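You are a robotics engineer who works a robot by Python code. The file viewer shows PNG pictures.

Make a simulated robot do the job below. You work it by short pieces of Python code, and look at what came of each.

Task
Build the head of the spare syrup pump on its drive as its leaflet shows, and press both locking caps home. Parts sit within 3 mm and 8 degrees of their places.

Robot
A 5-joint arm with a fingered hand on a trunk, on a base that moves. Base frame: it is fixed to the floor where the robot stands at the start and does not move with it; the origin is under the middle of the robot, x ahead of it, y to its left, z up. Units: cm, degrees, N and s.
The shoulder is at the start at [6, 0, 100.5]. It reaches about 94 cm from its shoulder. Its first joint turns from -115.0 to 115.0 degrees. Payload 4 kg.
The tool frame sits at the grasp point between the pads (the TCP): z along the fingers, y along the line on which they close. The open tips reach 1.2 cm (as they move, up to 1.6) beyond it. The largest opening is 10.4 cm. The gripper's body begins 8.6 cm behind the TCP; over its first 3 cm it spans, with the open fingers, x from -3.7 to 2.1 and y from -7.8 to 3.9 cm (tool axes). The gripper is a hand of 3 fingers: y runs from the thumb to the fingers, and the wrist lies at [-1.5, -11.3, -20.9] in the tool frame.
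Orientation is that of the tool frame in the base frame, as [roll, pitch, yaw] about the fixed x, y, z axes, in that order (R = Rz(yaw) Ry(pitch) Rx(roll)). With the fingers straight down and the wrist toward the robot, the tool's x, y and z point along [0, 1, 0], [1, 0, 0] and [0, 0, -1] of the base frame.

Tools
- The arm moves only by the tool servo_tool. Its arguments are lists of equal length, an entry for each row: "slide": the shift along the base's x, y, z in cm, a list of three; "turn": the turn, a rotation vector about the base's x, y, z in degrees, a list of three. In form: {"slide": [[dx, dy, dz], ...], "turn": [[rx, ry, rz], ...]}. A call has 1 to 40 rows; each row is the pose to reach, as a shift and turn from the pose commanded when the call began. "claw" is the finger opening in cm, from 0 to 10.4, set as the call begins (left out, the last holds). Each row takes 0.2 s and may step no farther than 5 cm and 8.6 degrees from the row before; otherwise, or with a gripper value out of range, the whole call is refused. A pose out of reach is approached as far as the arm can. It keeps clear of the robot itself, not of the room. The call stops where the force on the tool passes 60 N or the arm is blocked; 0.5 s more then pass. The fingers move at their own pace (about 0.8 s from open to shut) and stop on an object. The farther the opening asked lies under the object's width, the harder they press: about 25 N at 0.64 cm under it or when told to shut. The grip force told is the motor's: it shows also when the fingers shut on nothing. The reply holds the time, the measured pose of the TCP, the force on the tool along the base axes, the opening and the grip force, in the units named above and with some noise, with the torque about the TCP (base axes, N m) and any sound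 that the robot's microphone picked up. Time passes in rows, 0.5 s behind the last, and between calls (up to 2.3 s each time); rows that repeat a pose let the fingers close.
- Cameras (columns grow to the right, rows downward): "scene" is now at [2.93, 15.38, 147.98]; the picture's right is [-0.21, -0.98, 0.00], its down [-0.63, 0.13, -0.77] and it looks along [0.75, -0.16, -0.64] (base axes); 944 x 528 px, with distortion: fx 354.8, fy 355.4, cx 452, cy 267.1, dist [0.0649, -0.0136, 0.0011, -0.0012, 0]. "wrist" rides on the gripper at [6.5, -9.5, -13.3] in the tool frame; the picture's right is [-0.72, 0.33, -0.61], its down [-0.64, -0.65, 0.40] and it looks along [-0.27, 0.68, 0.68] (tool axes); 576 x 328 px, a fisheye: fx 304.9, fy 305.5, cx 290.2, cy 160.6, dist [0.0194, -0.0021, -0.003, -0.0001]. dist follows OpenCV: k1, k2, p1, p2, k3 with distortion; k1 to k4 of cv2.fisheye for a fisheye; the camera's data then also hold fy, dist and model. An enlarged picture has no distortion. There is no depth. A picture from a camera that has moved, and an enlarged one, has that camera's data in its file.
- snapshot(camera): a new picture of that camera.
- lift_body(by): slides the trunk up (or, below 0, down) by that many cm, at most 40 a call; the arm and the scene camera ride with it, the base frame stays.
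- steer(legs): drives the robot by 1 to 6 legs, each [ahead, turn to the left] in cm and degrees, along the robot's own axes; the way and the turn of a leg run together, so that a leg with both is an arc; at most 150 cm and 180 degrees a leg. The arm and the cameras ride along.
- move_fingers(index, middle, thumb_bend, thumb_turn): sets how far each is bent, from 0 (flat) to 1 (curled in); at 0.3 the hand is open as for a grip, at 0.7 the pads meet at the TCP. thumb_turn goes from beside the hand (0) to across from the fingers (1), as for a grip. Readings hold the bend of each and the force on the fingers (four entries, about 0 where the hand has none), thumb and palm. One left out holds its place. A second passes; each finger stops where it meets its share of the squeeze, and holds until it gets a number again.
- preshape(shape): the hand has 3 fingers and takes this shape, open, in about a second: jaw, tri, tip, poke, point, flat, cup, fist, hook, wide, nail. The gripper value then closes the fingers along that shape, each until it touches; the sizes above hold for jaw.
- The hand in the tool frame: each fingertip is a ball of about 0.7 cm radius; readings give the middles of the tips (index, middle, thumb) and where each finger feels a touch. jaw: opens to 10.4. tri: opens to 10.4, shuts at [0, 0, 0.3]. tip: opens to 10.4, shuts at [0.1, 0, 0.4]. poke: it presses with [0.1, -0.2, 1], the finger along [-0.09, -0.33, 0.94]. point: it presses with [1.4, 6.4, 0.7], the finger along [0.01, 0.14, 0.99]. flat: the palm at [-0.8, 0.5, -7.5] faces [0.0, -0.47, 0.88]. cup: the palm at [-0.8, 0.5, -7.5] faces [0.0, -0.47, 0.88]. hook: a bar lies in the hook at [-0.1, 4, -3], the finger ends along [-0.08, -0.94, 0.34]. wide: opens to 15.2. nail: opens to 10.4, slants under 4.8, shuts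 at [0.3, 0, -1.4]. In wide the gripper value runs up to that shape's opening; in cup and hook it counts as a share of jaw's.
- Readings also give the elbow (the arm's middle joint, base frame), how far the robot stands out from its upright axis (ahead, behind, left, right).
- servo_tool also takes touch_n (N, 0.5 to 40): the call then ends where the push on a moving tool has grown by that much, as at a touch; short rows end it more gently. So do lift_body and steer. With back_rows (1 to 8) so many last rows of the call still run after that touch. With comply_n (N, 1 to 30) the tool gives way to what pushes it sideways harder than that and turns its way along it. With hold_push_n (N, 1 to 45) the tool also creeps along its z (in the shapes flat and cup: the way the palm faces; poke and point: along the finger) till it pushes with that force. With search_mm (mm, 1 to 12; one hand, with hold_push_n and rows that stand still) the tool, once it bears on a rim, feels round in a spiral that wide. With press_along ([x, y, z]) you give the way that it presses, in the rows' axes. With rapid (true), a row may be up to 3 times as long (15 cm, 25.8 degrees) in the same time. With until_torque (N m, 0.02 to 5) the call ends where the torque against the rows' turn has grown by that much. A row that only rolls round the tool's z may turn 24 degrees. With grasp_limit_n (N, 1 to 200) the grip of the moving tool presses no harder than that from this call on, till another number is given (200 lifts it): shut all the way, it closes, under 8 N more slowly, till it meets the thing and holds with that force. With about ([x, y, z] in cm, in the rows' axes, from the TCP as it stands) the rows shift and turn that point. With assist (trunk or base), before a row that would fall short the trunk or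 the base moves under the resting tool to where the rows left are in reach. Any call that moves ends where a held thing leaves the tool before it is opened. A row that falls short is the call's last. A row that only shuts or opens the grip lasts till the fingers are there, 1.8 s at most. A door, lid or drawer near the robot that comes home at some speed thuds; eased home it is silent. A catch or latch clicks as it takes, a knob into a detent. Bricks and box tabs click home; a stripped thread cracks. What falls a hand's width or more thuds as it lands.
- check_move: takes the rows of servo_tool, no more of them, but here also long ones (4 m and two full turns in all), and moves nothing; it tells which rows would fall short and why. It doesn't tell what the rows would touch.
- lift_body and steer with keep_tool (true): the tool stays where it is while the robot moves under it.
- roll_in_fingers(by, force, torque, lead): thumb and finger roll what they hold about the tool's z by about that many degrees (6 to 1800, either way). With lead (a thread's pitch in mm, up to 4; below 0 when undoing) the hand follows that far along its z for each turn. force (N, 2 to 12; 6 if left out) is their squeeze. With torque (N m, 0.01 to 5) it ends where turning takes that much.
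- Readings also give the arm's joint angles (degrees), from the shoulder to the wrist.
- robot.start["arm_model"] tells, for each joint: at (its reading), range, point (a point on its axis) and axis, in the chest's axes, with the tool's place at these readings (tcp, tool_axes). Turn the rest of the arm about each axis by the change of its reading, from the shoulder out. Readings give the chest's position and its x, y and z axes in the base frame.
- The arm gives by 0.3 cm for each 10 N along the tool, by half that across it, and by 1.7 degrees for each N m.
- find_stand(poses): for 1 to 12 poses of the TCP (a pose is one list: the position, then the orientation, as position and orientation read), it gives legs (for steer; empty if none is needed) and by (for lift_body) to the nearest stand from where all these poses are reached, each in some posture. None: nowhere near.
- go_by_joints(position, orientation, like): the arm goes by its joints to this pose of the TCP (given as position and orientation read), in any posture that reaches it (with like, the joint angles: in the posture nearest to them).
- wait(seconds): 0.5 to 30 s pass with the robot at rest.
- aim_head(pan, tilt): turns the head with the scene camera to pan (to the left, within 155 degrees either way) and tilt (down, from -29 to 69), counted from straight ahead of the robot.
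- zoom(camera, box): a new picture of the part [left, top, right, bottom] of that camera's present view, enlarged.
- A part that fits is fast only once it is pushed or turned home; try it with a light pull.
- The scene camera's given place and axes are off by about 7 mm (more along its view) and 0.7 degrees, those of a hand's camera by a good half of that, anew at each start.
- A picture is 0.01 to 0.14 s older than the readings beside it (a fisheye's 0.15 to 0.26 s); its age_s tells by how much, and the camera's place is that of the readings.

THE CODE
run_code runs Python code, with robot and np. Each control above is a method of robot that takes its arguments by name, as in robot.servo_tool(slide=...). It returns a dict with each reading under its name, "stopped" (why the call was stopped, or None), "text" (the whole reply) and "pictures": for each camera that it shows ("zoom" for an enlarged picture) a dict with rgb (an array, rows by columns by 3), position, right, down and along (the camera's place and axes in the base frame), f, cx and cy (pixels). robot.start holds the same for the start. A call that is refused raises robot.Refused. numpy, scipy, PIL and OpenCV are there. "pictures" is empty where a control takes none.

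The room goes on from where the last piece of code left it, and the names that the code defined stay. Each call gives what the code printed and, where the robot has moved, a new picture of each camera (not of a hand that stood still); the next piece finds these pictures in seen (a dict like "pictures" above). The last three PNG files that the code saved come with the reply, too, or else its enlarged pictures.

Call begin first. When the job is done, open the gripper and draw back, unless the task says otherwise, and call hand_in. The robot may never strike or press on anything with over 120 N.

Request:
begin()

```text
The code runs in /workdir/runs/start0.
time: 0.0
position: [38.98, -19.82, 102.01]
orientation: [179.9, -0.5, 55.9]
contact_force: [0.3, -0.4, 0.7]
ft_torque: [-0.01, 0.07, -0.02]
gripper_width: 10.32
grasp_force: 0.0
shape: jaw
bend: [0.3, 0.3, 0.3, 0.97]
finger forces: [0.0, 0.1, 0.0, 0.0, 0.1, 0.1]
fingertips: [[0.6, 5.77, 0.29], [-1.14, 5.86, 0.32], [-0.02, -5.87, 0.23]]
joint angles: [33.4, -17.7, 0.0, 131.9, 0.0, 28.8, 0.8]
elbow: [0.13, 3.57, 134.05]
trunk travel left (down, up): [-51.8, 47.2]
robot x, y, heading: [0.0, 0.08, -0.0]
stands out: [45.3, 28.6, 32.6, 32.6]
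chest position: [-0.08, 0.13, 100.51]
chest axes: [[1.0, 0.0, 0.0], [0.0, 1.0, -0.0001], [0.0, 0.0001, 1.0]]
head pan, tilt: [-12.1, 40.0]
at 0 s; pictures: scene, wrist
```

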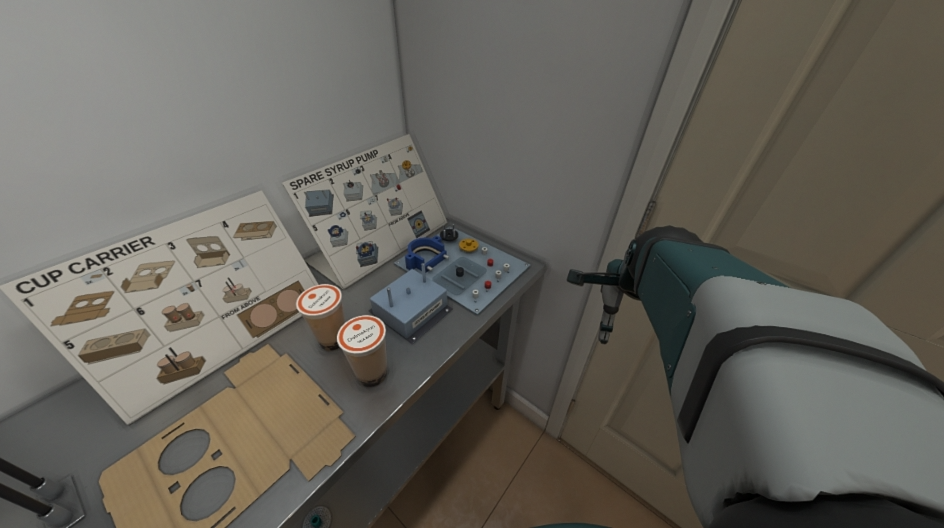

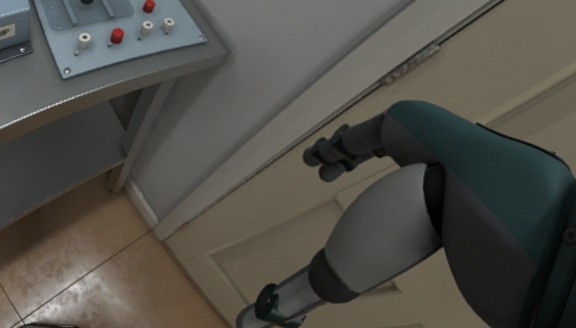

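```python
print(robot.start.keys())
print(robot.start['arm_model'])
r=robot.zoom(camera='scene', box=[275,125,455,295])
r=robot.zoom(camera='scene', box=[360,210,540,350])
print(r['text'])
for k,v in r['pictures']['zoom'].items():
    print(k, v if k!='rgb' else v.shape)
```

```text
dict_keys(['stopped', 'text', 'time', 'position', 'orientation', 'contact_force', 'ft_torque', 'gripper_width', 'grasp_force', 'shape', 'bend', 'finger forces', 'fingertips', 'joint angles', 'elbow', 'trunk travel left (down, up)', 'robot x, y, heading', 'stands out', 'chest position', 'chest axes', 'head pan, tilt', 'pictures', 'arm_model'])
{'at': [33.43, -17.7, 0.0, 131.93, 0.0, 28.77, 0.77], 'range': [[-112.0, 112.0], [-18.0, 155.0], [0.0, 0.0], [2.0, 147.0], [0.0, 0.0], [-115.0, 115.0], [-172.0, 172.0]], 'point': [[6.0, -0.01, -9.99], [6.0, -0.01, 0.01], [3.42, 1.7, 9.71], [0.36, 3.71, 33.47], [10.28, -2.83, 32.22], [28.63, -14.95, 22.32], [32.15, -17.27, 16.73]], 'axis': [[0.0, 0.0001, -1.0], [0.551, 0.8345, 0.0], [0.0, 0.0, 0.0], [0.551, 0.8345, 0.0], [0.0, 0.0, 0.0], [0.551, 0.8345, 0.0], [0.5022, -0.3316, -0.7986]], 'slides': [False, False, False, False, False, False, False], 'tcp': [38.97, -19.91, 1.41], 'tool_axes': [[0.5599, 0.8285, 0.0081], [0.8285, -0.5599, -0.0001], [0.0045, 0.0068, -1.0]]}
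3.75 times; it has an f, cx and cy of its own
position [  2.93  15.38 147.98]
right [-2.090e-01 -9.779e-01  1.000e-04]
down [-0.6284  0.1342 -0.7662]
along [ 0.7493 -0.1601 -0.6425]
f 1332.0
cx 479.0
cy 213.7
age_s 0.057
rgb (523, 944, 3)
at 0 s; pictures: 002_zoom.png, 003_zoom.png
```

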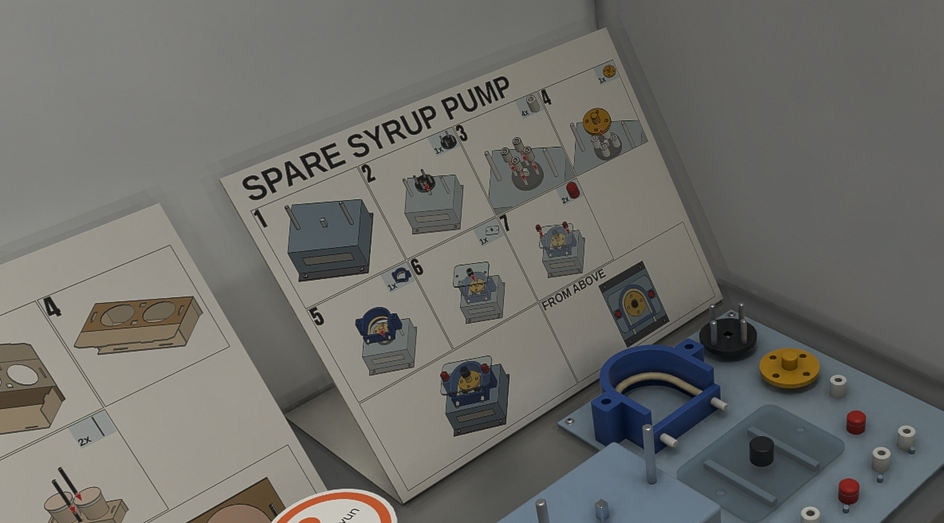

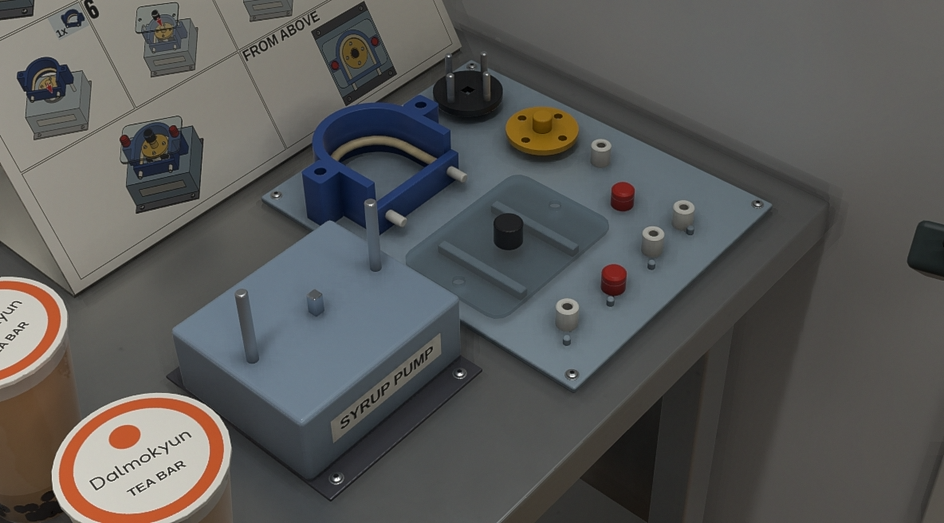

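```python
r=robot.zoom(camera='scene', box=[285,160,375,215])
r=robot.zoom(camera='scene', box=[355,140,435,205])
r=robot.zoom(camera='scene', box=[315,190,435,270])
```

```text
at 0 s; pictures: 004_zoom.png, 005_zoom.png, 006_zoom.png
```

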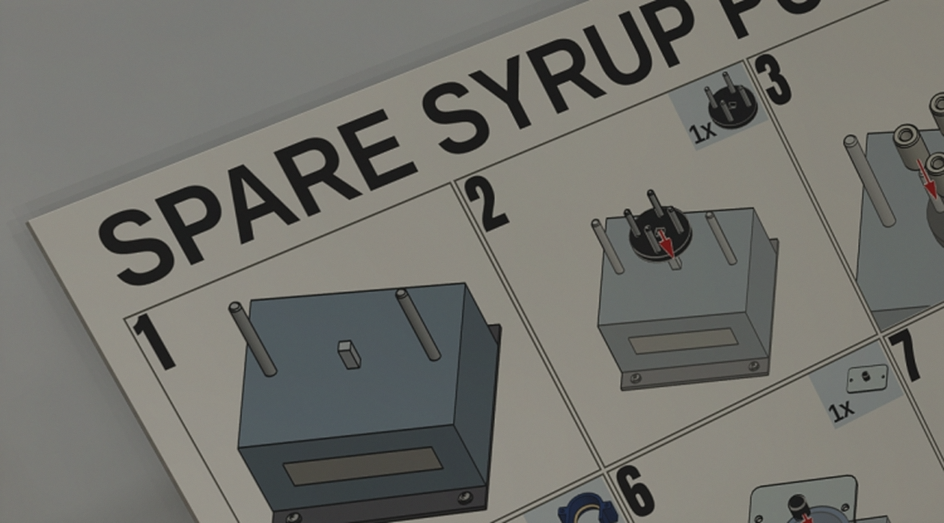

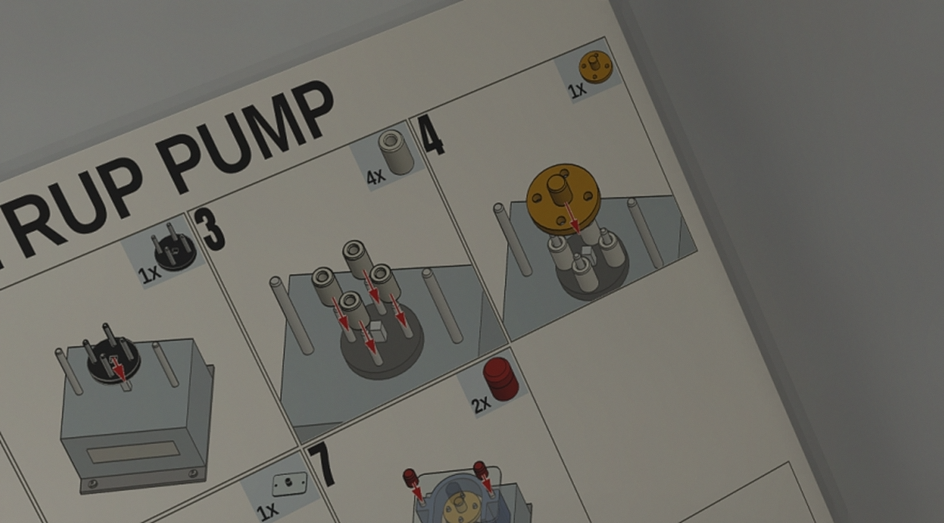

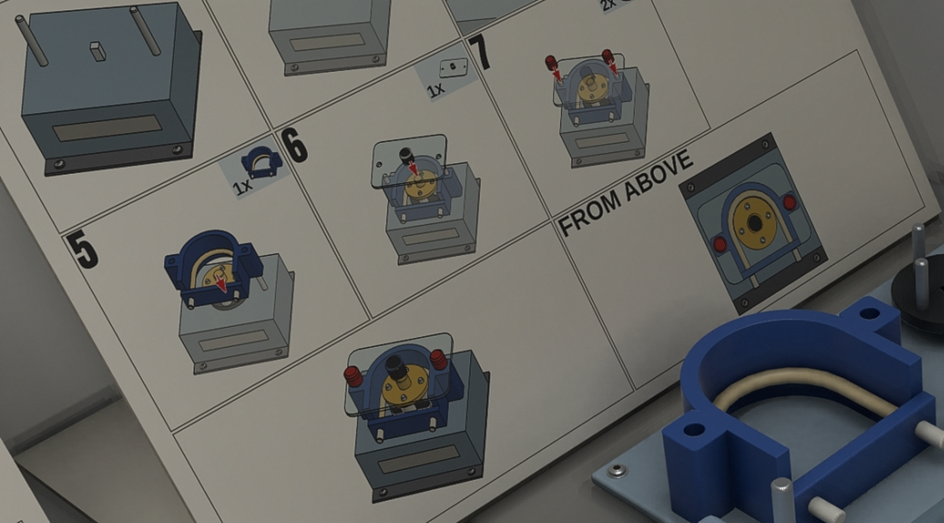

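```python
import cv2, numpy as np, time, pickle
from PIL import Image
from scipy.spatial.transform import Rotation as Rot
np.set_printoptions(precision=2, suppress=True, linewidth=160)
for c in ['scene','wrist']:
    print({k:(v if k!='rgb' else v.shape) for k,v in robot.start['pictures'][c].items()})
def ray(p,u,v):
    fx=p['f']; fy=p.get('fy',fx)
    K=np.array([[fx,0,p['cx']],[0,fy,p['cy']],[0,0,1.]])
    if 'dist' in p and p['dist'] is not None:
        d=np.array(p['dist'],float)
        pt=np.array([[[u,v]]],float)
        if 'fish' in str(p.get('model','')):
            x,y=cv2.fisheye.undistortPoints(pt,K,d)[0,0]
        else:
            x,y=cv2.undistortPoints(pt,K,d)[0,0]
    else:
        x=(u-p['cx'])/fx; y=(v-p['cy'])/fy
    w=np.array(p['right'])*x+np.array(p['down'])*y+np.array(p['along'])
    return np.array(p['position'],float), w/np.linalg.norm(w)
def proj(p,X):
    X=np.atleast_2d(np.array(X,float))-np.array(p['position'])
    C=np.stack([X@np.array(p['right']),X@np.array(p['down']),X@np.array(p['along'])],1)
    fx=p['f']; fy=p.get('fy',fx)
    K=np.array([[fx,0,p['cx']],[0,fy,p['cy']],[0,0,1.]])
    if 'dist' in p and p['dist'] is not None:
        d=np.array(p['dist'],float)
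        if 'fish' in str(p.get('model','')):
            uv=cv2.fisheye.projectPoints(C[None],np.zeros(3),np.zeros(3),K,d)[0][0]
        else:
            uv=cv2.projectPoints(C,np.zeros(3),np.zeros(3),K,d)[0][:,0]
    else:
        uv=C[:,:2]/C[:,2:]*[fx,fy]+[p['cx'],p['cy']]
    return uv.squeeze()
def onz(p,u,v,z):
    o,w=ray(p,u,v); return o+w*(z-o[2])/w[2]
def tri(rays):
    A=np.zeros((3,3)); b=np.zeros(3)
    for o,w in rays:
        M=np.eye(3)-np.outer(w,w); A+=M; b+=M@o
    X=np.linalg.solve(A,b)
    return X,[float(np.linalg.norm(np.cross(X-o,w))) for o,w in rays]
S0=robot.start['pictures']['scene']; W0=robot.start['pictures']['wrist']
zs=robot.zoom(camera='scene', box=[420,225,540,325])['pictures']['zoom']
zw=robot.zoom(camera='wrist', box=[0,0,240,100])['pictures']['zoom']
```

```text
{'position': array([  2.93,  15.38, 147.98]), 'right': array([-0.21, -0.98,  0.  ]), 'down': array([-0.63,  0.13, -0.77]), 'along': array([ 0.75, -0.16, -0.64]), 'f': 354.8, 'cx': 452.0, 'cy': 267.1, 'fy': 355.4, 'dist': array([ 0.06, -0.01,  0.  , -0.  ,  0.  ]), 'model': 'radial', 'age_s': 0.057, 'rgb': (528, 944, 3)}
{'position': array([ 34.71,  -9.46, 115.28]), 'right': array([-0.14, -0.78,  0.61]), 'down': array([-0.9 , -0.16, -0.41]), 'along': array([ 0.42, -0.6 , -0.68]), 'f': 304.9, 'cx': 290.2, 'cy': 160.6, 'fy': 305.5, 'dist': array([ 0.02, -0.  , -0.  , -0.  ]), 'model': 'fisheye', 'age_s': 0.223, 'rgb': (328, 576, 3)}
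at 0 s; pictures: 007_zoom.png, 008_zoom.png
```

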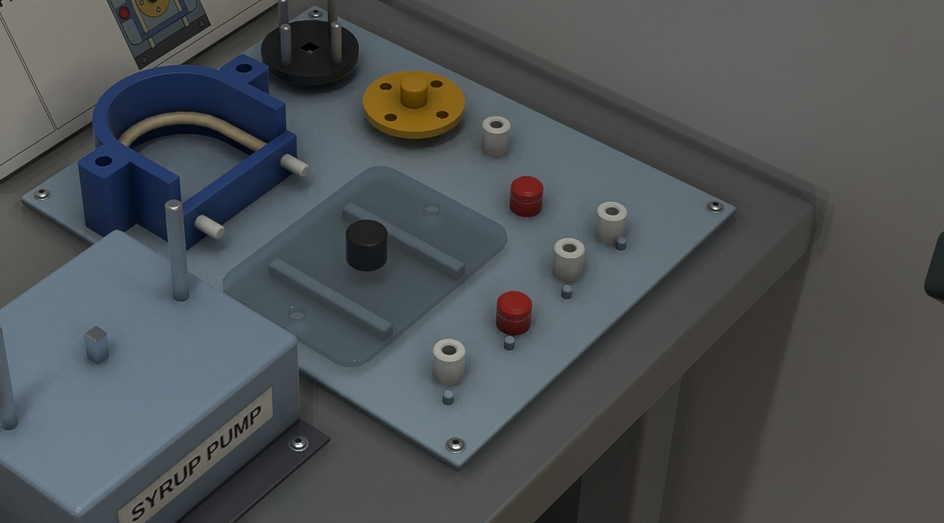

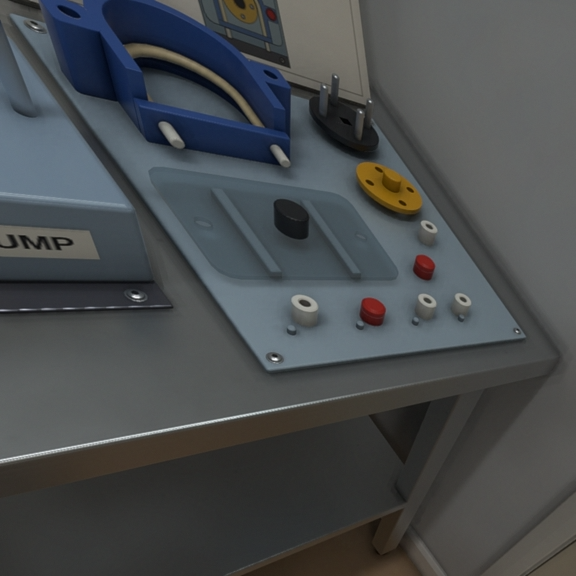

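```python
print({k:(v if k!='rgb' else v.shape) for k,v in zw.items()})
pairs={'s_near':((456,445),(275,357)),'s_right':((716,207),(517,331)),'s_left':((41,194),(35,27)),'drive screw':((299,443),(136,295)),
'r1':((449,349),(305,303)),'r2':((569,248),(427,300)),'r3':((612,211),(463,298)),'r4':((496,124),(429,226)),'c1':((514,302),(373,306)),'c2':((527,186),(425,262)),'knob':((367,232),(291,208)),'yk':((414,81),(393,175)),
'hL':((103,161),(69,11)),'hR':((244,68),(270,74))}
for k,(a,b) in pairs.items():
    X,e=tri([ray(zs,*a),ray(zw,*b)]); print(k,X,np.round(e,2))
```

```text
{'position': array([ 34.71,  -9.46, 115.28]), 'right': array([-0.14, -0.78,  0.61]), 'down': array([-0.9 , -0.16, -0.41]), 'along': array([ 0.42, -0.6 , -0.68]), 'f': 400.9, 'cx': 643.1, 'cy': 506.0, 'age_s': 0.223, 'rgb': (576, 576, 3)}
s_near [62.38 -3.85 81.4 ] [0.19 0.19]
s_right [ 81.03 -24.87  77.83] [0.07 0.07]
s_left [85.84 14.05 81.78] [0.06 0.06]
drive screw [64.09  3.6  81.48] [0.14 0.14]
r1 [67.56 -4.79 82.81] [0.16 0.16]
r2 [ 74.94 -13.51  81.8 ] [0.09 0.09]
r3 [ 77.9  -17.    81.51] [0. 0.]
r4 [ 86.26 -12.66  82.16] [0.04 0.04]
c1 [70.89 -9.2  82.15] [0.18 0.18]
c2 [ 80.66 -12.86  81.75] [0.07 0.07]
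knob [75.75 -2.42 84.36] [0.01 0.01]
yk [89.67 -8.51 83.47] [0.03 0.03]
hL [82.53 10.59 86.19] [0.13 0.13]
hR [89.77  1.59 85.94] [0.12 0.12]
at 0 s; pictures: none, as the robot has not moved
```

```python
ims=[]
for pan,tilt in [(40,65),(100,50),(-80,50),(155,50)]:
    r=robot.aim_head(pan=pan,tilt=tilt)
    p=r['pictures'].get('scene') or robot.snapshot(camera='scene')['pictures']['scene']
    ims.append(p)
    print(pan,tilt,p['position'],p['along'])
Image.fromarray(np.vstack([np.hstack([ims[0]['rgb'],ims[1]['rgb']]),np.hstack([ims[2]['rgb'],ims[3]['rgb']])])).save('around.png')
r=robot.aim_head(pan=0,tilt=45)
print(r['text'])
```

```text
40 65 [ -1.09  21.42 144.53] [ 0.32  0.27 -0.91]
100 50 [ -7.43  25.38 146.45] [-0.11  0.63 -0.77]
-80 50 [ -4.57   9.19 146.46] [ 0.11 -0.63 -0.77]
155 50 [-13.43  20.81 146.46] [-0.58  0.28 -0.77]
time: 12.9
position: [38.98, -19.82, 102.01]
orientation: [-179.9, -0.6, 55.9]
contact_force: [0.6, -0.2, -0.4]
ft_torque: [0.01, 0.02, -0.01]
gripper_width: 10.32
grasp_force: 0.1
shape: jaw
bend: [0.3, 0.3, 0.3, 0.97]
finger forces: [0.0, 0.1, 0.1, 0.0, 0.1, 0.1]
fingertips: [[0.6, 5.77, 0.29], [-1.14, 5.86, 0.32], [-0.02, -5.87, 0.23]]
joint angles: [33.4, -17.7, 0.0, 131.9, 0.0, 28.8, 0.8]
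elbow: [0.13, 3.57, 134.05]
trunk travel left (down, up): [-51.8, 47.2]
robot x, y, heading: [0.0, 0.08, -0.0]
stands out: [45.3, 28.6, 32.6, 32.6]
chest position: [-0.08, 0.12, 100.51]
chest axes: [[1.0, 0.0, 0.0], [0.0, 1.0, -0.0001], [0.0, 0.0001, 1.0]]
head pan, tilt: [0.1, 45.0]
at 13 s; pictures: scene, wrist, around.png
```

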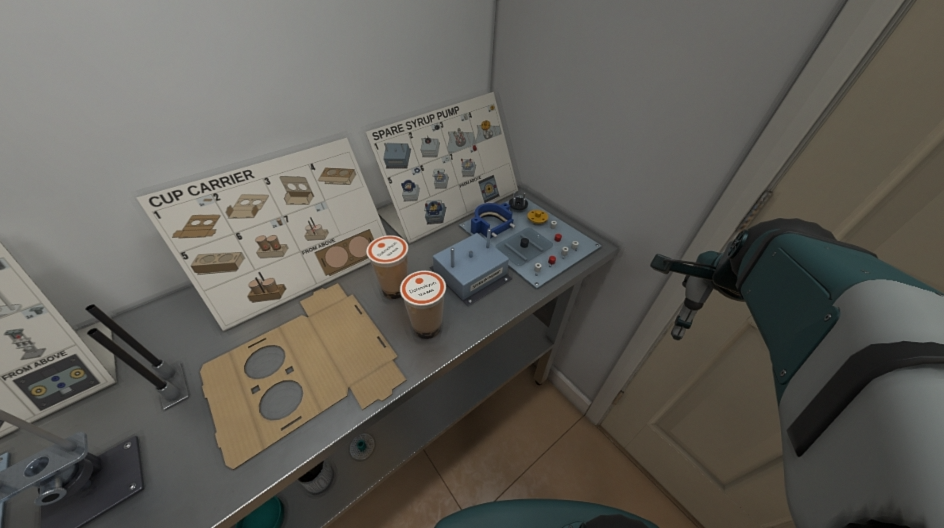

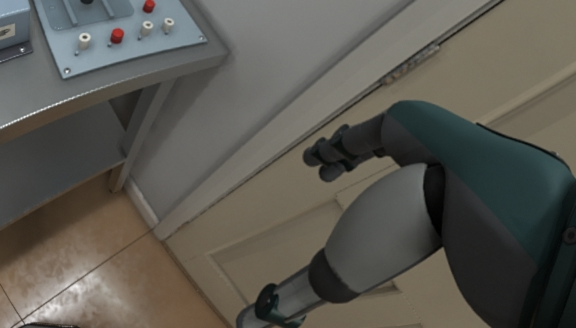

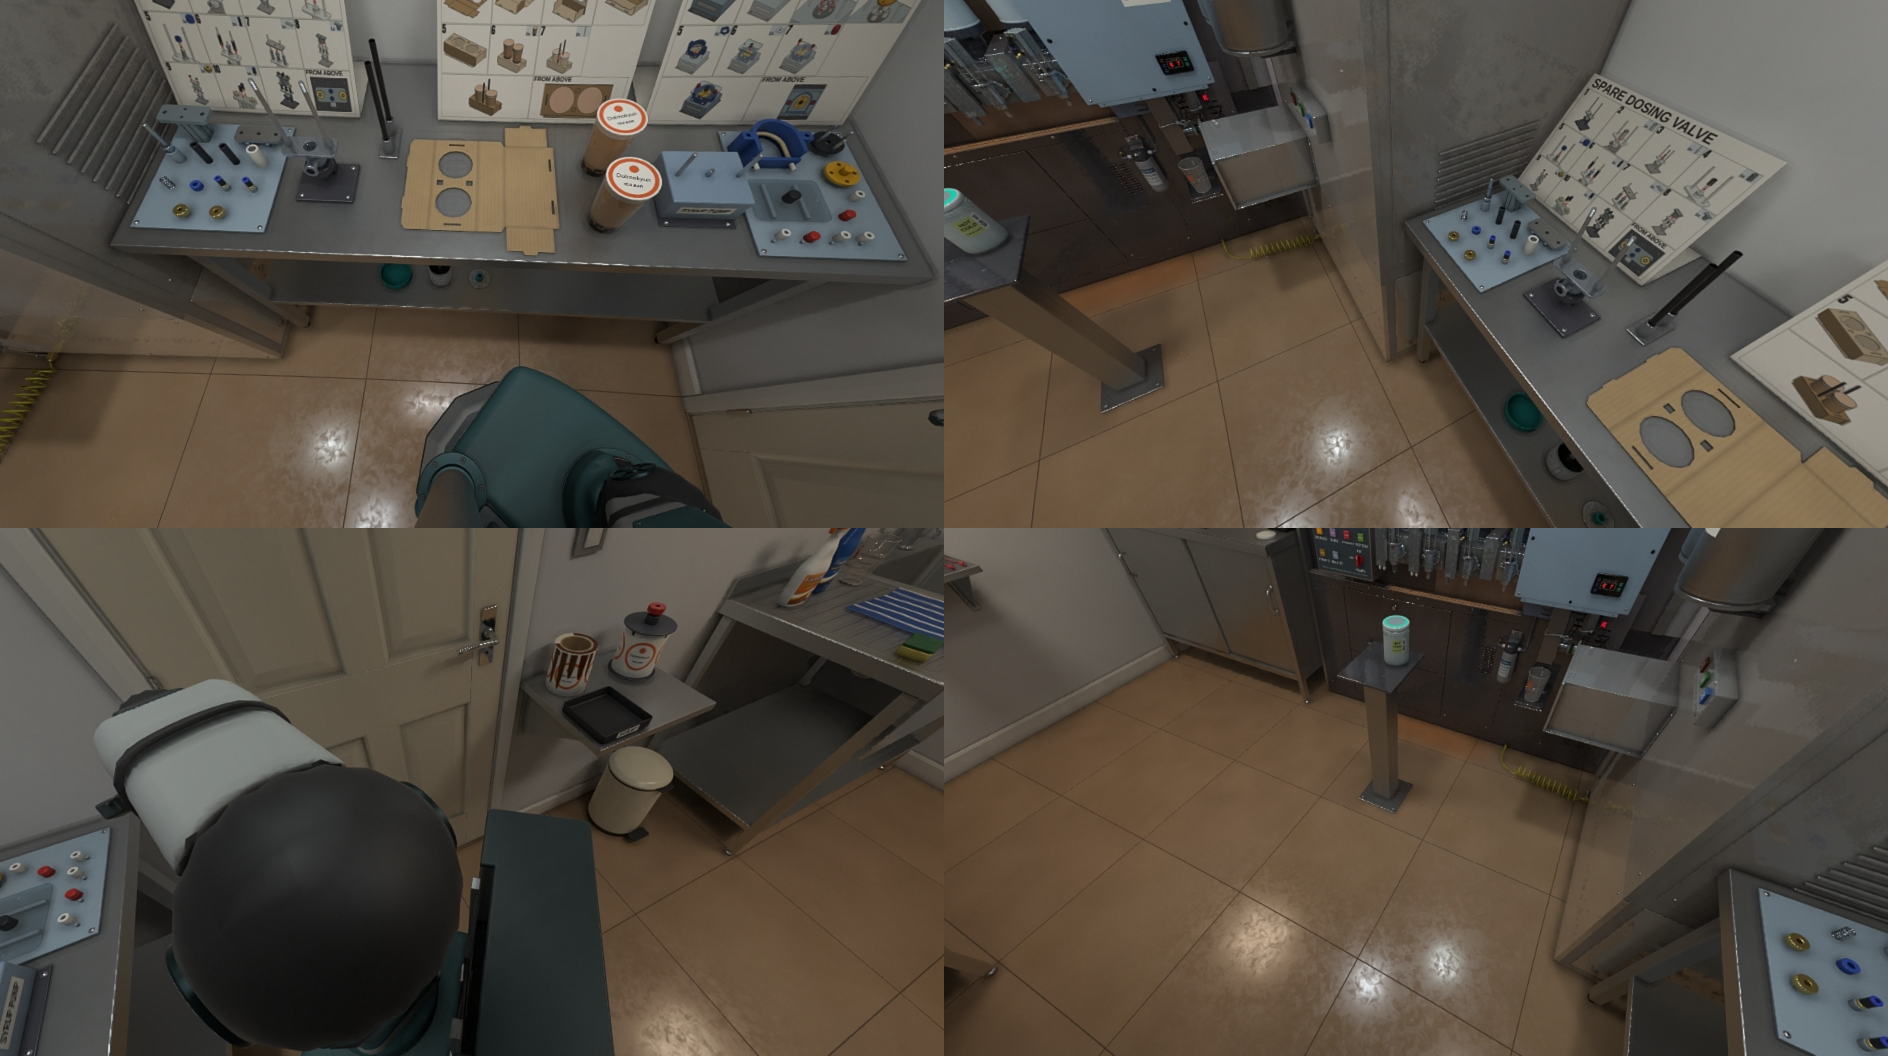

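```python
p=ims[0]
for n,(u,v,z) in {'edgeL':(112,245,81),'edgeR':(933,279,81),'edgeM':(520,263,81),'wall1':(672,345,0),'wall2':(686,410,0),'wall3':(706,520,0),'leg':(660,340,0),'cup1':(634,178,96),'cup2':(622,116,96)}.items():
    print(n,onz(p,u,v,z))
print(tri([ray(ims[0],634,178),ray(seen['scene'],423,288),ray(S0,361,333)]))
print(tri([ray(ims[0],622,116),ray(seen['scene'],387,250),ray(S0,319,300)]))
```

```text
edgeL [-17.23  94.01  81.  ]
edgeR [ 76.48 -28.31  81.  ]
edgeM [30.92 30.74 81.  ]
wall1 [ 80.88 -24.51   0.  ]
wall2 [ 61.71 -38.64   0.  ]
wall3 [ 34.47 -56.99   0.  ]
leg [ 79.7  -20.09   0.  ]
cup1 [48.46 23.23 96.  ]
cup2 [59.65 31.77 96.  ]
(array([49.59, 23.16, 94.72]), [0.16503902028972958, 0.15159870386590105, 0.07243549769855846])
(array([60.1 , 31.58, 95.26]), [0.4256103373362556, 0.13338281282674086, 0.30853258104114406])
at 13 s; pictures: none, as the robot has not moved
```

```python
TH=37.5
U=np.array([np.sin(np.radians(TH)),-np.cos(np.radians(TH)),0]); V=np.array([np.cos(np.radians(TH)),np.sin(np.radians(TH)),0]); Z=np.array([0,0,1.])
def uvz(X): X=np.array(X,float); return np.stack([X@U,X@V,X[...,2]],-1)
def xyz(u,v,z): return u*U+v*V+z*Z
for k,(a,b) in pairs.items():
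    z={'s':81.5,'d':81.5,'r':83,'c':83,'k':84.5,'y':83.5,'h':86}[k[0]]
    print(k,uvz(onz(zs,*a,z)))
print('shaft',uvz(onz(zs,96,332,90)),'postR',uvz(onz(zs,180,297,88)),'postL',uvz(onz(zs,9,426,88)),'rotor',uvz(onz(zs,310,46,82.5)))
am=robot.start['arm_model']
def fk_chest(q):
    T=np.eye(4)
    for i in range(7):
        ax=np.array(am['axis'][i],float)
        if np.linalg.norm(ax)<0.5: continue
        ax/=np.linalg.norm(ax)
        R=Rot.from_rotvec(ax*np.radians(q[i]-am['at'][i])).as_matrix(); p=np.array(am['point'][i])
        M=np.eye(4); M[:3,:3]=R; M[:3,3]=p-R@p; T=T@M
    T0=np.eye(4); T0[:3,:3]=np.array(am['tool_axes']).T; T0[:3,3]=am['tcp']
    return T@T0
print(fk_chest([0,0,0,90,0,53,0]))
print(fk_chest([0,-17.7,0,131.93,0,28.77,0]))
print(fk_chest([0,-17.7,0,131.93,0,28.77,10]))
```

```text
s_near [41.11 47.28 81.5 ]
s_right [65.   47.22 81.5 ]
s_left [41.26 76.86 81.5 ]
drive screw [36.26 53.17 81.5 ]
r1 [44.93 50.73 83.  ]
r2 [55.24 50.58 83.  ]
r3 [59.32 50.56 83.  ]
r4 [61.56 60.08 83.  ]
c1 [49.88 50.3  83.  ]
c2 [58.08 55.37 83.  ]
knob [47.89 58.52 84.5 ]
yk [61.27 65.91 83.5 ]
hL [41.85 71.98 86.  ]
hR [53.16 72.02 86.  ]
shaft [29.5  59.34 90.  ] postR [35.18 59.68 88.  ] postL [24.14 59.56 88.  ] rotor [61.11 73.91 82.5 ]
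[[ 0.    1.    0.   56.55]
 [ 1.   -0.    0.    1.5 ]
 [ 0.   -0.   -1.   16.75]
 [ 0.    0.    0.    1.  ]]
[[ 0.    1.    0.   44.46]
 [ 1.   -0.    0.    1.5 ]
 [ 0.   -0.   -1.    1.4 ]
 [ 0.    0.    0.    1.  ]]
[[ 0.14  0.99  0.01 44.71]
 [ 0.98 -0.14  0.1   2.09]
 [ 0.1  -0.01 -0.99  1.59]
 [ 0.    0.    0.    1.  ]]
at 13 s; pictures: none, as the robot has not moved
```

```python
LAST={}
def keep(r):
    global LAST
    if 'position' in r: LAST=r
    return r
def rd(t=0.5): return keep(robot.wait(seconds=t))
def Rof(r): return Rot.from_euler('xyz',r['orientation'],degrees=True)
def shoulder(r=None):
    r=r or LAST
    A=np.array(r['chest axes'],float); return np.array(r['chest position'])+6*A[0]
def head_for(P,r=None):
    s=shoulder(r); d=np.array(P[:2])-s[:2]; L=np.linalg.norm(d)
    return np.degrees(np.arctan2(d[1],d[0])-np.arcsin(1.5/L))
def Rdown(h): return Rot.from_euler('xyz',[180,0,h+90],degrees=True)
def brief(r):
    keep(r)
    print('t',r['time'],'uvz',uvz(r['position']),'ori',r['orientation'],'F',r['contact_force'],'T',r['ft_torque'],'w',r['gripper_width'],'g',r['grasp_force'],'stop',r['stopped'])
    return r
r=robot.snapshot(camera='wrist'); print(r.keys())
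r=brief(robot.lift_body(by=12))
s=shoulder(); print(s, head_for(r['position'])+90)
P0=np.array(r['position']); R0=Rof(r)
sl=[];tu=[]
for a in np.linspace(0,75,16)[1:]:
    Rz=Rot.from_euler('z',a,degrees=True)
    P=s+Rz.apply(P0-s); sl.append(list(P-P0)); tu.append([0,0,a])
r=brief(robot.servo_tool(slide=sl,turn=tu)); print(r['text'])
```

```text
dict_keys(['stopped', 'text', 'taken', 'pictures'])
t 14.9 uvz [ 39.48  18.79 113.83] ori [-180.0, -0.5, 56.0] F [0.1, -1.0, 0.1] T [0.0, 0.04, -0.02] w 10.32 g 0.0 stop None
[  5.95   0.02 112.51] 56.66978273489404
t 18.5 uvz [ -0.85  43.44 114.02] ori [179.9, -0.4, 131.0] F [0.5, -0.9, 0.2] T [0.0, 0.0, -0.01] w 10.32 g 0.1 stop None
time: 18.5
position: [33.94, 27.12, 114.02]
orientation: [179.9, -0.4, 131.0]
contact_force: [0.5, -0.9, 0.2]
ft_torque: [0.0, 0.0, -0.01]
gripper_width: 10.32
grasp_force: 0.1
shape: jaw
bend: [0.3, 0.3, 0.3, 0.97]
finger forces: [0.0, 0.1, 0.0, 0.0, 0.1, 0.0]
fingertips: [[0.6, 5.77, 0.29], [-1.14, 5.86, 0.32], [-0.02, -5.87, 0.23]]
joint angles: [-41.7, -17.2, 0.0, 131.3, 0.0, 28.9, 0.9]
elbow: [1.41, -4.33, 145.98]
joints allow a turn about the tool's z of: [0.0, 0.0]
trunk travel left (down, up): [-63.8, 35.2]
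robot x, y, heading: [0.0, 0.08, -0.0]
stands out: [41.0, 28.6, 32.6, 32.6]
chest position: [-0.05, 0.01, 112.51]
chest axes: [[1.0, 0.0, 0.0], [0.0, 1.0, -0.0001], [0.0, 0.0001, 1.0]]
head pan, tilt: [0.1, 45.0]
at 19 s; pictures: scene, wrist
```

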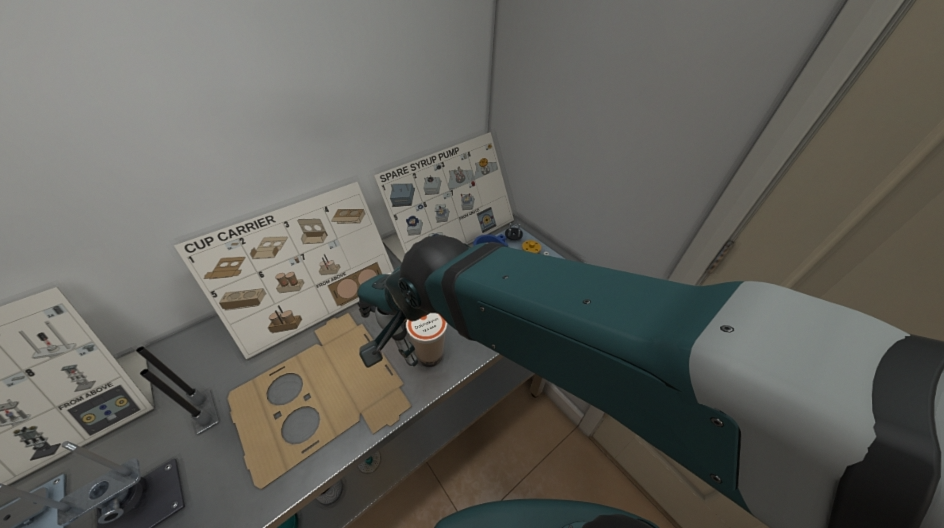

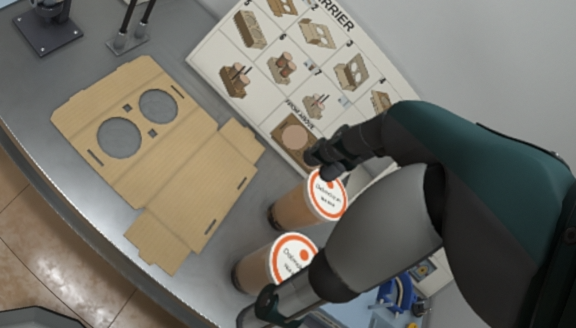

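```python
def swing(deg):
    r=rd(); s=shoulder(); P0=np.array(r['position'])
    n=int(np.ceil(abs(deg)/4.5)); sl=[];tu=[]
    for a in np.linspace(0,deg,n+1)[1:]:
        Rz=Rot.from_euler('z',a,degrees=True)
        P=s+Rz.apply(P0-s); sl.append(list(P-P0)); tu.append([0,0,a])
    return brief(robot.servo_tool(slide=sl,turn=tu))
def base(r=None):
    r=r or LAST; x,y,h=r['robot x, y, heading']; return np.r_[uvz([x,y,0])[:2],h]
r=brief(robot.steer(legs=[[0,-37.2]])); print(base())
swing(35)
r=brief(robot.steer(legs=[[22.8,0],[0,-15.3]])); print(base())
r=robot.aim_head(pan=65,tilt=55); print(r['text'])
```

```text
t 20.9 uvz [ 25.47  35.06 114.1 ] ori [179.9, -0.7, 94.0] F [-0.3, 0.2, 0.0] T [0.0, 0.0, -0.03] w 10.32 g 0.0 stop None
[ -0.07   0.1  -36.8 ]
t 23.6 uvz [  2.74  40.26 114.11] ori [-179.9, -0.6, 129.0] F [-0.1, -0.2, -0.1] T [-0.02, 0.0, 0.01] w 10.32 g 0.1 stop None
t 26.3 uvz [ 35.42  44.14 114.03] ori [-179.9, -0.7, 112.8] F [0.0, 0.3, 0.2] T [-0.01, -0.02, 0.02] w 10.32 g 0.1 stop None
[ 21.66   6.33 -53.3 ]
time: 28.1
position: [56.57, -1.21, 114.03]
orientation: [-179.8, -0.7, 112.8]
contact_force: [0.3, 0.0, 0.4]
ft_torque: [0.02, -0.02, -0.01]
gripper_width: 10.32
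grasp_force: 0.3
shape: jaw
bend: [0.3, 0.3, 0.3, 0.97]
finger forces: [0.0, 0.1, 0.0, 0.0, 0.1, 0.0]
fingertips: [[0.6, 5.77, 0.29], [-1.14, 5.86, 0.32], [-0.02, -5.87, 0.23]]
joint angles: [-76.7, -17.0, 0.0, 131.2, 0.0, 28.9, 1.1]
elbow: [15.72, -20.66, 146.44]
trunk travel left (down, up): [-63.8, 35.2]
robot x, y, heading: [18.21, -13.33, -53.2]
stands out: [28.6, 28.6, 45.5, 32.6]
chest position: [17.83, -13.51, 112.47]
chest axes: [[0.6005, -0.7997, 0.0], [0.7997, 0.6005, -0.0001], [0.0001, 0.0001, 1.0]]
head pan, tilt: [65.0, 55.0]
at 28 s; pictures: scene, wrist
```

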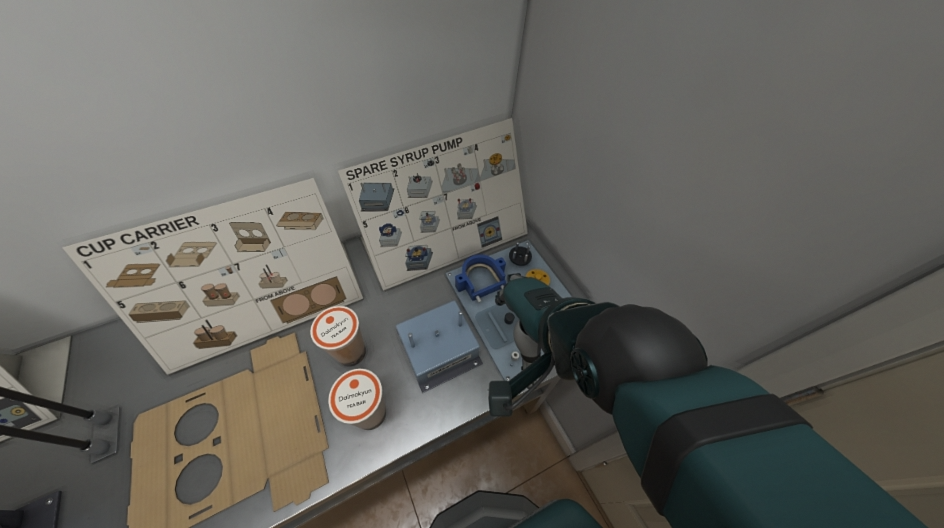

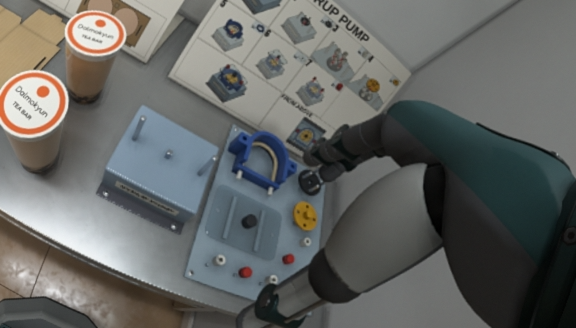

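```python
r=robot.zoom(camera='scene', box=[395,205,525,285])
r=robot.zoom(camera='scene', box=[440,235,560,315])
r=robot.zoom(camera='scene', box=[385,295,515,395])
```

```text
at 28 s; pictures: 029_zoom.png, 030_zoom.png, 031_zoom.png
```

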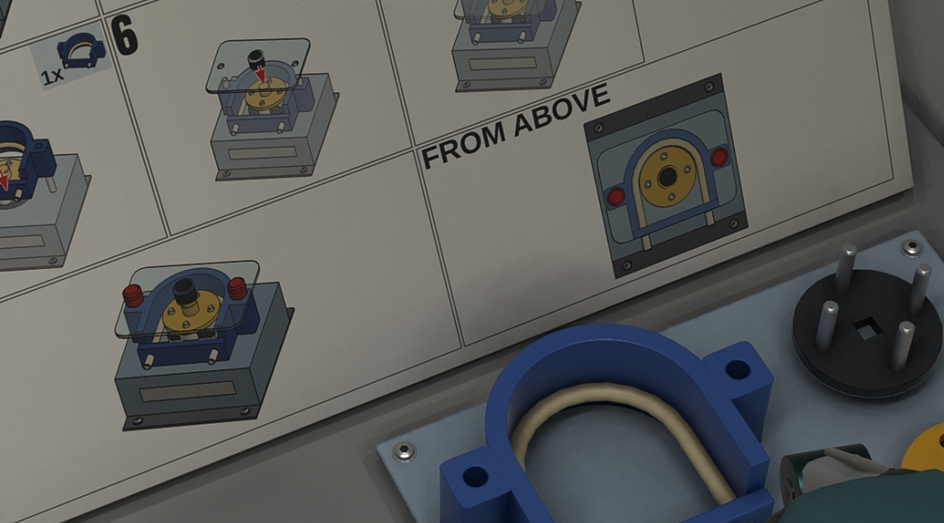

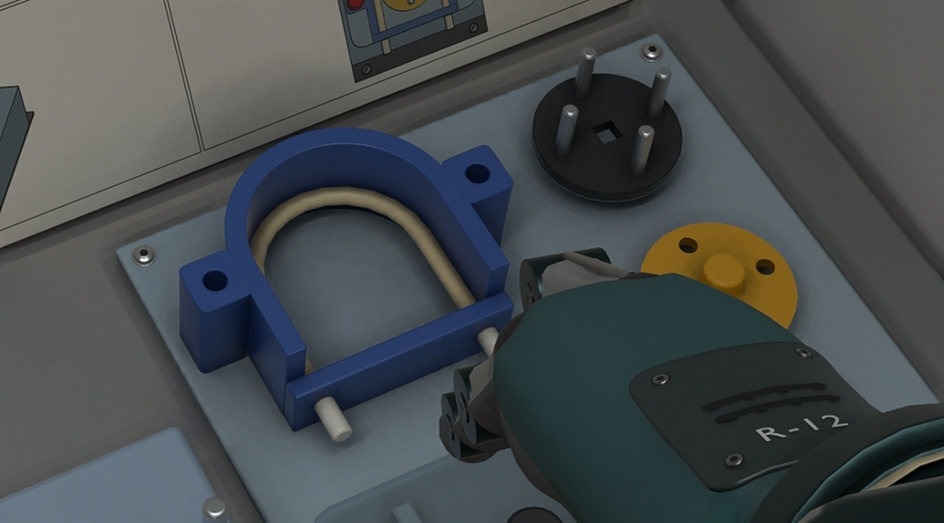

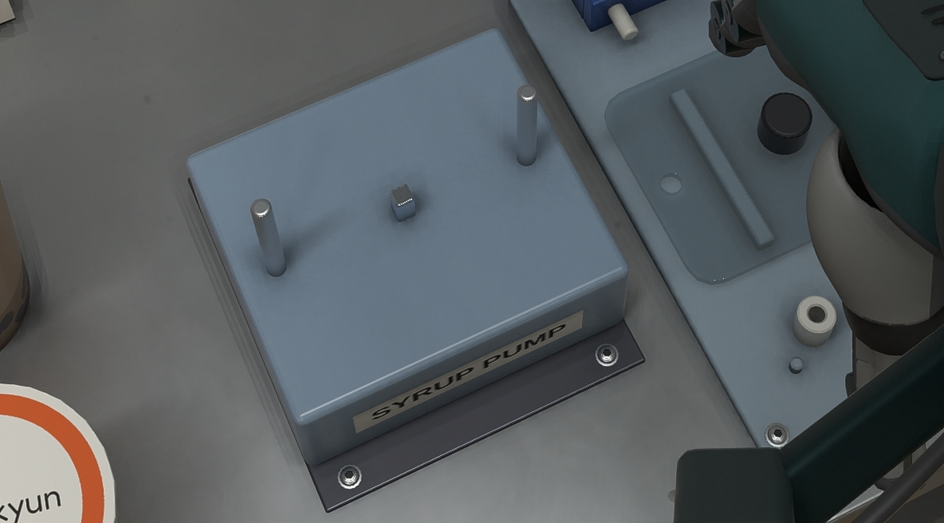

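```python
WT=np.array([-1.5,-11.3,-20.9]); RAX=np.array([0,np.sin(np.radians(37)),np.cos(np.radians(37))])
def feas(P,pitch=0,roll=0,r=None):
    s=shoulder(r); h=head_for(P,r)
    for i in range(20):
        R=Rot.from_euler('z',h,degrees=True)*Rot.from_euler('y',-pitch,degrees=True)*Rdown(0)*Rot.from_rotvec(RAX*np.radians(roll))
        W=np.array(P)+R.apply(WT)-s
        h=np.degrees(np.arctan2(W[1],W[0]))
    return R
def pr_of(r):
    # pitch (fingers forward +) and roll from measured orientation
    R=Rof(r); a=R.apply(RAX); pitch=np.degrees(np.arctan2(np.hypot(a[0],a[1]),-a[2]))-37
    h=np.degrees(np.arctan2(a[1],a[0]))
    Rr=(Rot.from_euler('z',h,degrees=True)*Rot.from_euler('y',-pitch,degrees=True)*Rdown(0)).inv()*R
    return pitch,np.degrees(Rr.as_rotvec()@RAX),h
def goto(P,pitch=0,roll=0,step=2.5,fresh=True,show=True,**kw):
    r=rd() if fresh else LAST
    P=np.array(P,float); P0=np.array(r['position']); R0=Rof(r); p0,r0,_=pr_of(r)
    R1=feas(P,pitch,roll)
    ang=np.degrees((R1*R0.inv()).magnitude())
    n=int(max(1,np.ceil(np.linalg.norm(P-P0)/step),np.ceil(ang/5)))
    assert n<=40
    sl=[];tu=[]
    for t in np.linspace(0,1,n+1)[1:]:
        Pi=P0+(P-P0)*t; Ri=feas(Pi,p0+(pitch-p0)*t,r0+(roll-r0)*t)
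        sl.append([float(x) for x in Pi-P0]); tu.append([float(x) for x in np.degrees((Ri*R0.inv()).as_rotvec())])
    r=keep(robot.servo_tool(slide=sl,turn=tu,**kw))
    if show: brief(r)
    return r
def gouv(u,v,z,**kw): return goto(xyz(u,v,z),**kw)
r=gouv(38,54,108)
r=brief(robot.lift_body(by=-12,keep_tool=True)); print(r['chest position'])
r=gouv(38,54,104)
A=[]
for i in range(8):
    r=rd(); p=robot.snapshot(camera='wrist')['pictures']['wrist']
    R=Rof(r); Rc=np.stack([p['right'],p['down'],p['along']],1)
    print(r['position'],r['orientation'],p['position'],np.round(p['along'],4).tolist(),R.inv().apply(p['position']-np.array(r['position'])),r['robot x, y, heading'],r['chest position'])
print(np.round(R.inv().as_matrix()@Rc,4).tolist(), pr_of(r))
```

```text
t 30.3 uvz [ 38.06  53.62 107.97] ori [-179.8, 0.1, 113.5] F [-0.3, -1.3, 0.2] T [-0.01, -0.03, -0.01] w 10.32 g 0.0 stop None
t 32.8 uvz [ 37.92  53.71 107.99] ori [-179.9, 0.0, 113.5] F [0.1, 0.4, 0.6] T [0.0, 0.03, 0.0] w 10.32 g 0.1 stop None
[17.8, -13.42, 100.52]
t 34.1 uvz [ 37.98  53.78 103.89] ori [-179.8, 0.0, 113.5] F [0.9, -0.7, 0.1] T [0.0, 0.01, -0.01] w 10.32 g 0.1 stop None
[65.8, 2.57, 103.89] [-179.9, 0.1, 113.5] [ 54.67   4.81 117.1 ] [0.7335, 0.0252, -0.6793] [  6.47  -9.34 -13.21] [18.21, -13.34, -53.2] [17.8, -13.42, 100.53]
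[65.8, 2.57, 103.9] [-179.9, 0.1, 113.5] [ 54.67   4.81 117.11] [0.7336, 0.0252, -0.6792] [  6.47  -9.34 -13.21] [18.21, -13.34, -53.2] [17.8, -13.42, 100.53]
[65.8, 2.57, 103.89] [-179.9, 0.0, 113.5] [ 54.67   4.81 117.1 ] [0.7335, 0.0252, -0.6792] [  6.49  -9.34 -13.19] [18.21, -13.34, -53.2] [17.8, -13.42, 100.53]
[65.8, 2.57, 103.89] [-179.9, 0.1, 113.5] [ 54.67   4.81 117.1 ] [0.7336, 0.0252, -0.6792] [  6.47  -9.34 -13.21] [18.21, -13.34, -53.2] [17.8, -13.42, 100.53]
[65.8, 2.57, 103.89] [-179.9, 0.1, 113.5] [ 54.67   4.81 117.1 ] [0.7335, 0.0252, -0.6792] [  6.47  -9.34 -13.21] [18.21, -13.34, -53.2] [17.8, -13.42, 100.53]
[65.8, 2.57, 103.89] [-179.9, 0.0, 113.5] [ 54.67   4.81 117.1 ] [0.7336, 0.0252, -0.6792] [  6.49  -9.34 -13.19] [18.21, -13.34, -53.2] [17.8, -13.42, 100.53]
[65.8, 2.57, 103.89] [-179.9, 0.1, 113.5] [ 54.67   4.81 117.1 ] [0.7336, 0.0252, -0.6792] [  6.47  -9.34 -13.21] [18.21, -13.34, -53.2] [17.8, -13.42, 100.53]
[65.8, 2.57, 103.89] [-179.9, 0.1, 113.5] [ 54.67   4.81 117.1 ] [0.7335, 0.0252, -0.6792] [  6.47  -9.34 -13.21] [18.21, -13.34, -53.2] [17.8, -13.42, 100.53]
[[-0.7201, -0.6399, -0.2682], [0.3254, -0.6529, 0.6839], [-0.6127, 0.4053, 0.6785]] (np.float64(-0.09988377217088384), np.float64(-0.16654971911891236), np.float64(23.366812812363747))
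at 38 s; pictures: scene, wrist
```

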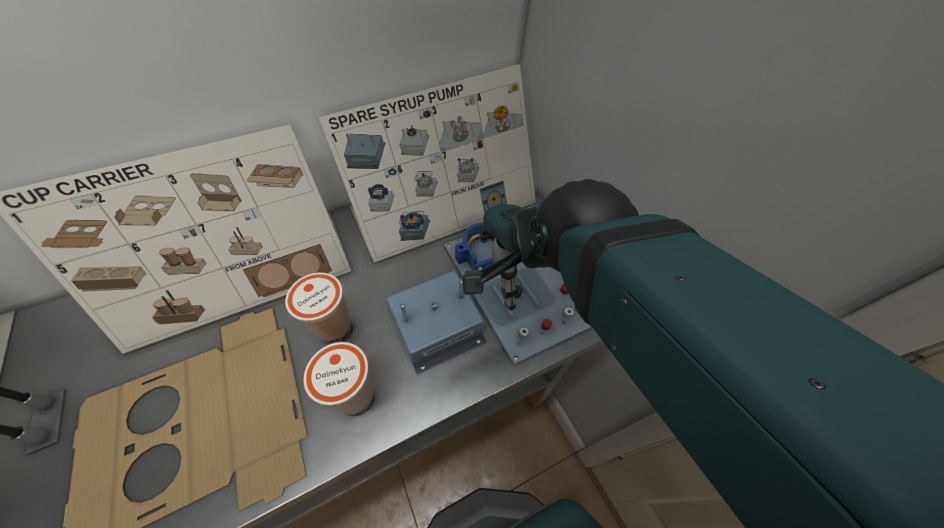

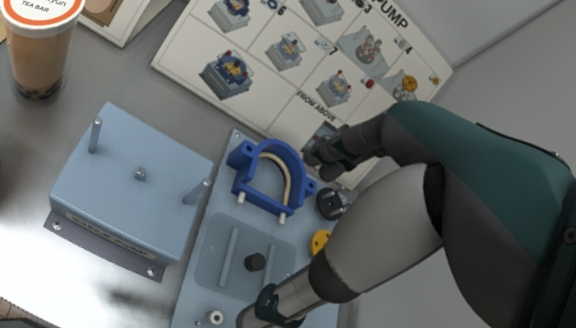

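```python
import os,glob
def zoomw(box,cam='wrist'):
    return robot.zoom(camera=cam,box=[float(b) for b in box])['pictures']['zoom']
def snap(cam='wrist'): return robot.snapshot(camera=cam)['pictures'][cam]
CAL=[]
def grab():
    r=rd(0.6); p=snap()
    tiles=[zoomw(b) for b in [(40,0,204,164),(170,0,334,164),(300,0,464,164),(20,164,184,328),(170,164,334,328)]]
    CAL.append(dict(r={k:v for k,v in r.items() if k!='pictures'},p=p,tiles=tiles))
t0=time.time(); grab(); print(time.time()-t0,[ (t['f'],t['rgb'].shape) for t in CAL[0]['tiles']])
for (u,v,z,pi,ro) in [(38,62,104,0,0),(46,62,100,0,0),(46,58,104,0,30),(42,60,104,0,-30),(42,60,104,15,0),(42,58,104,-15,0)]:
    gouv(u,v,z,pitch=pi,roll=ro); grab()
print(time.time()-t0)
Image.fromarray(np.vstack([np.hstack([c['p']['rgb'] for c in CAL[1:4]]),np.hstack([c['p']['rgb'] for c in CAL[4:7]])])).save('cal.png')
```

```text
14.198233604431152 [(628.6, (576, 576, 3)), (925.5, (576, 576, 3)), (850.4, (576, 576, 3)), (551.5, (576, 576, 3)), (912.4, (576, 576, 3))]
t 40.5 uvz [ 38.06  62.25 104.07] ori [179.6, -0.1, 115.3] F [0.3, -0.4, 0.4] T [0.0, 0.01, -0.02] w 10.36 g 0.2 stop None
t 42.8 uvz [ 45.97  62.03 100.05] ori [180.0, -0.1, 107.7] F [-0.3, 0.5, -0.2] T [0.0, 0.02, 0.0] w 10.36 g 0.1 stop None
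t 45.7 uvz [ 46.06  57.83 104.  ] ori [-176.2, -17.4, 80.3] F [0.2, 0.1, 0.2] T [0.02, -0.01, 0.02] w 10.36 g 0.0 stop None
t 50.1 uvz [ 42.12  60.07 104.01] ori [-176.4, 17.3, 137.5] F [-0.7, -0.3, 0.8] T [0.01, 0.0, -0.03] w 10.36 g 0.1 stop None
t 52.9 uvz [ 41.85  60.16 104.03] ori [165.4, -0.4, 110.9] F [-0.6, 0.7, -1.3] T [-0.02, -0.04, 0.0] w 10.36 g 0.0 stop None
t 55.7 uvz [ 42.07  57.95 104.01] ori [-164.9, 0.1, 110.7] F [-0.4, -0.7, -0.1] T [0.0, 0.03, -0.02] w 10.36 g 0.1 stop None
108.98503613471985
at 56 s; pictures: scene, wrist, cal.png
```

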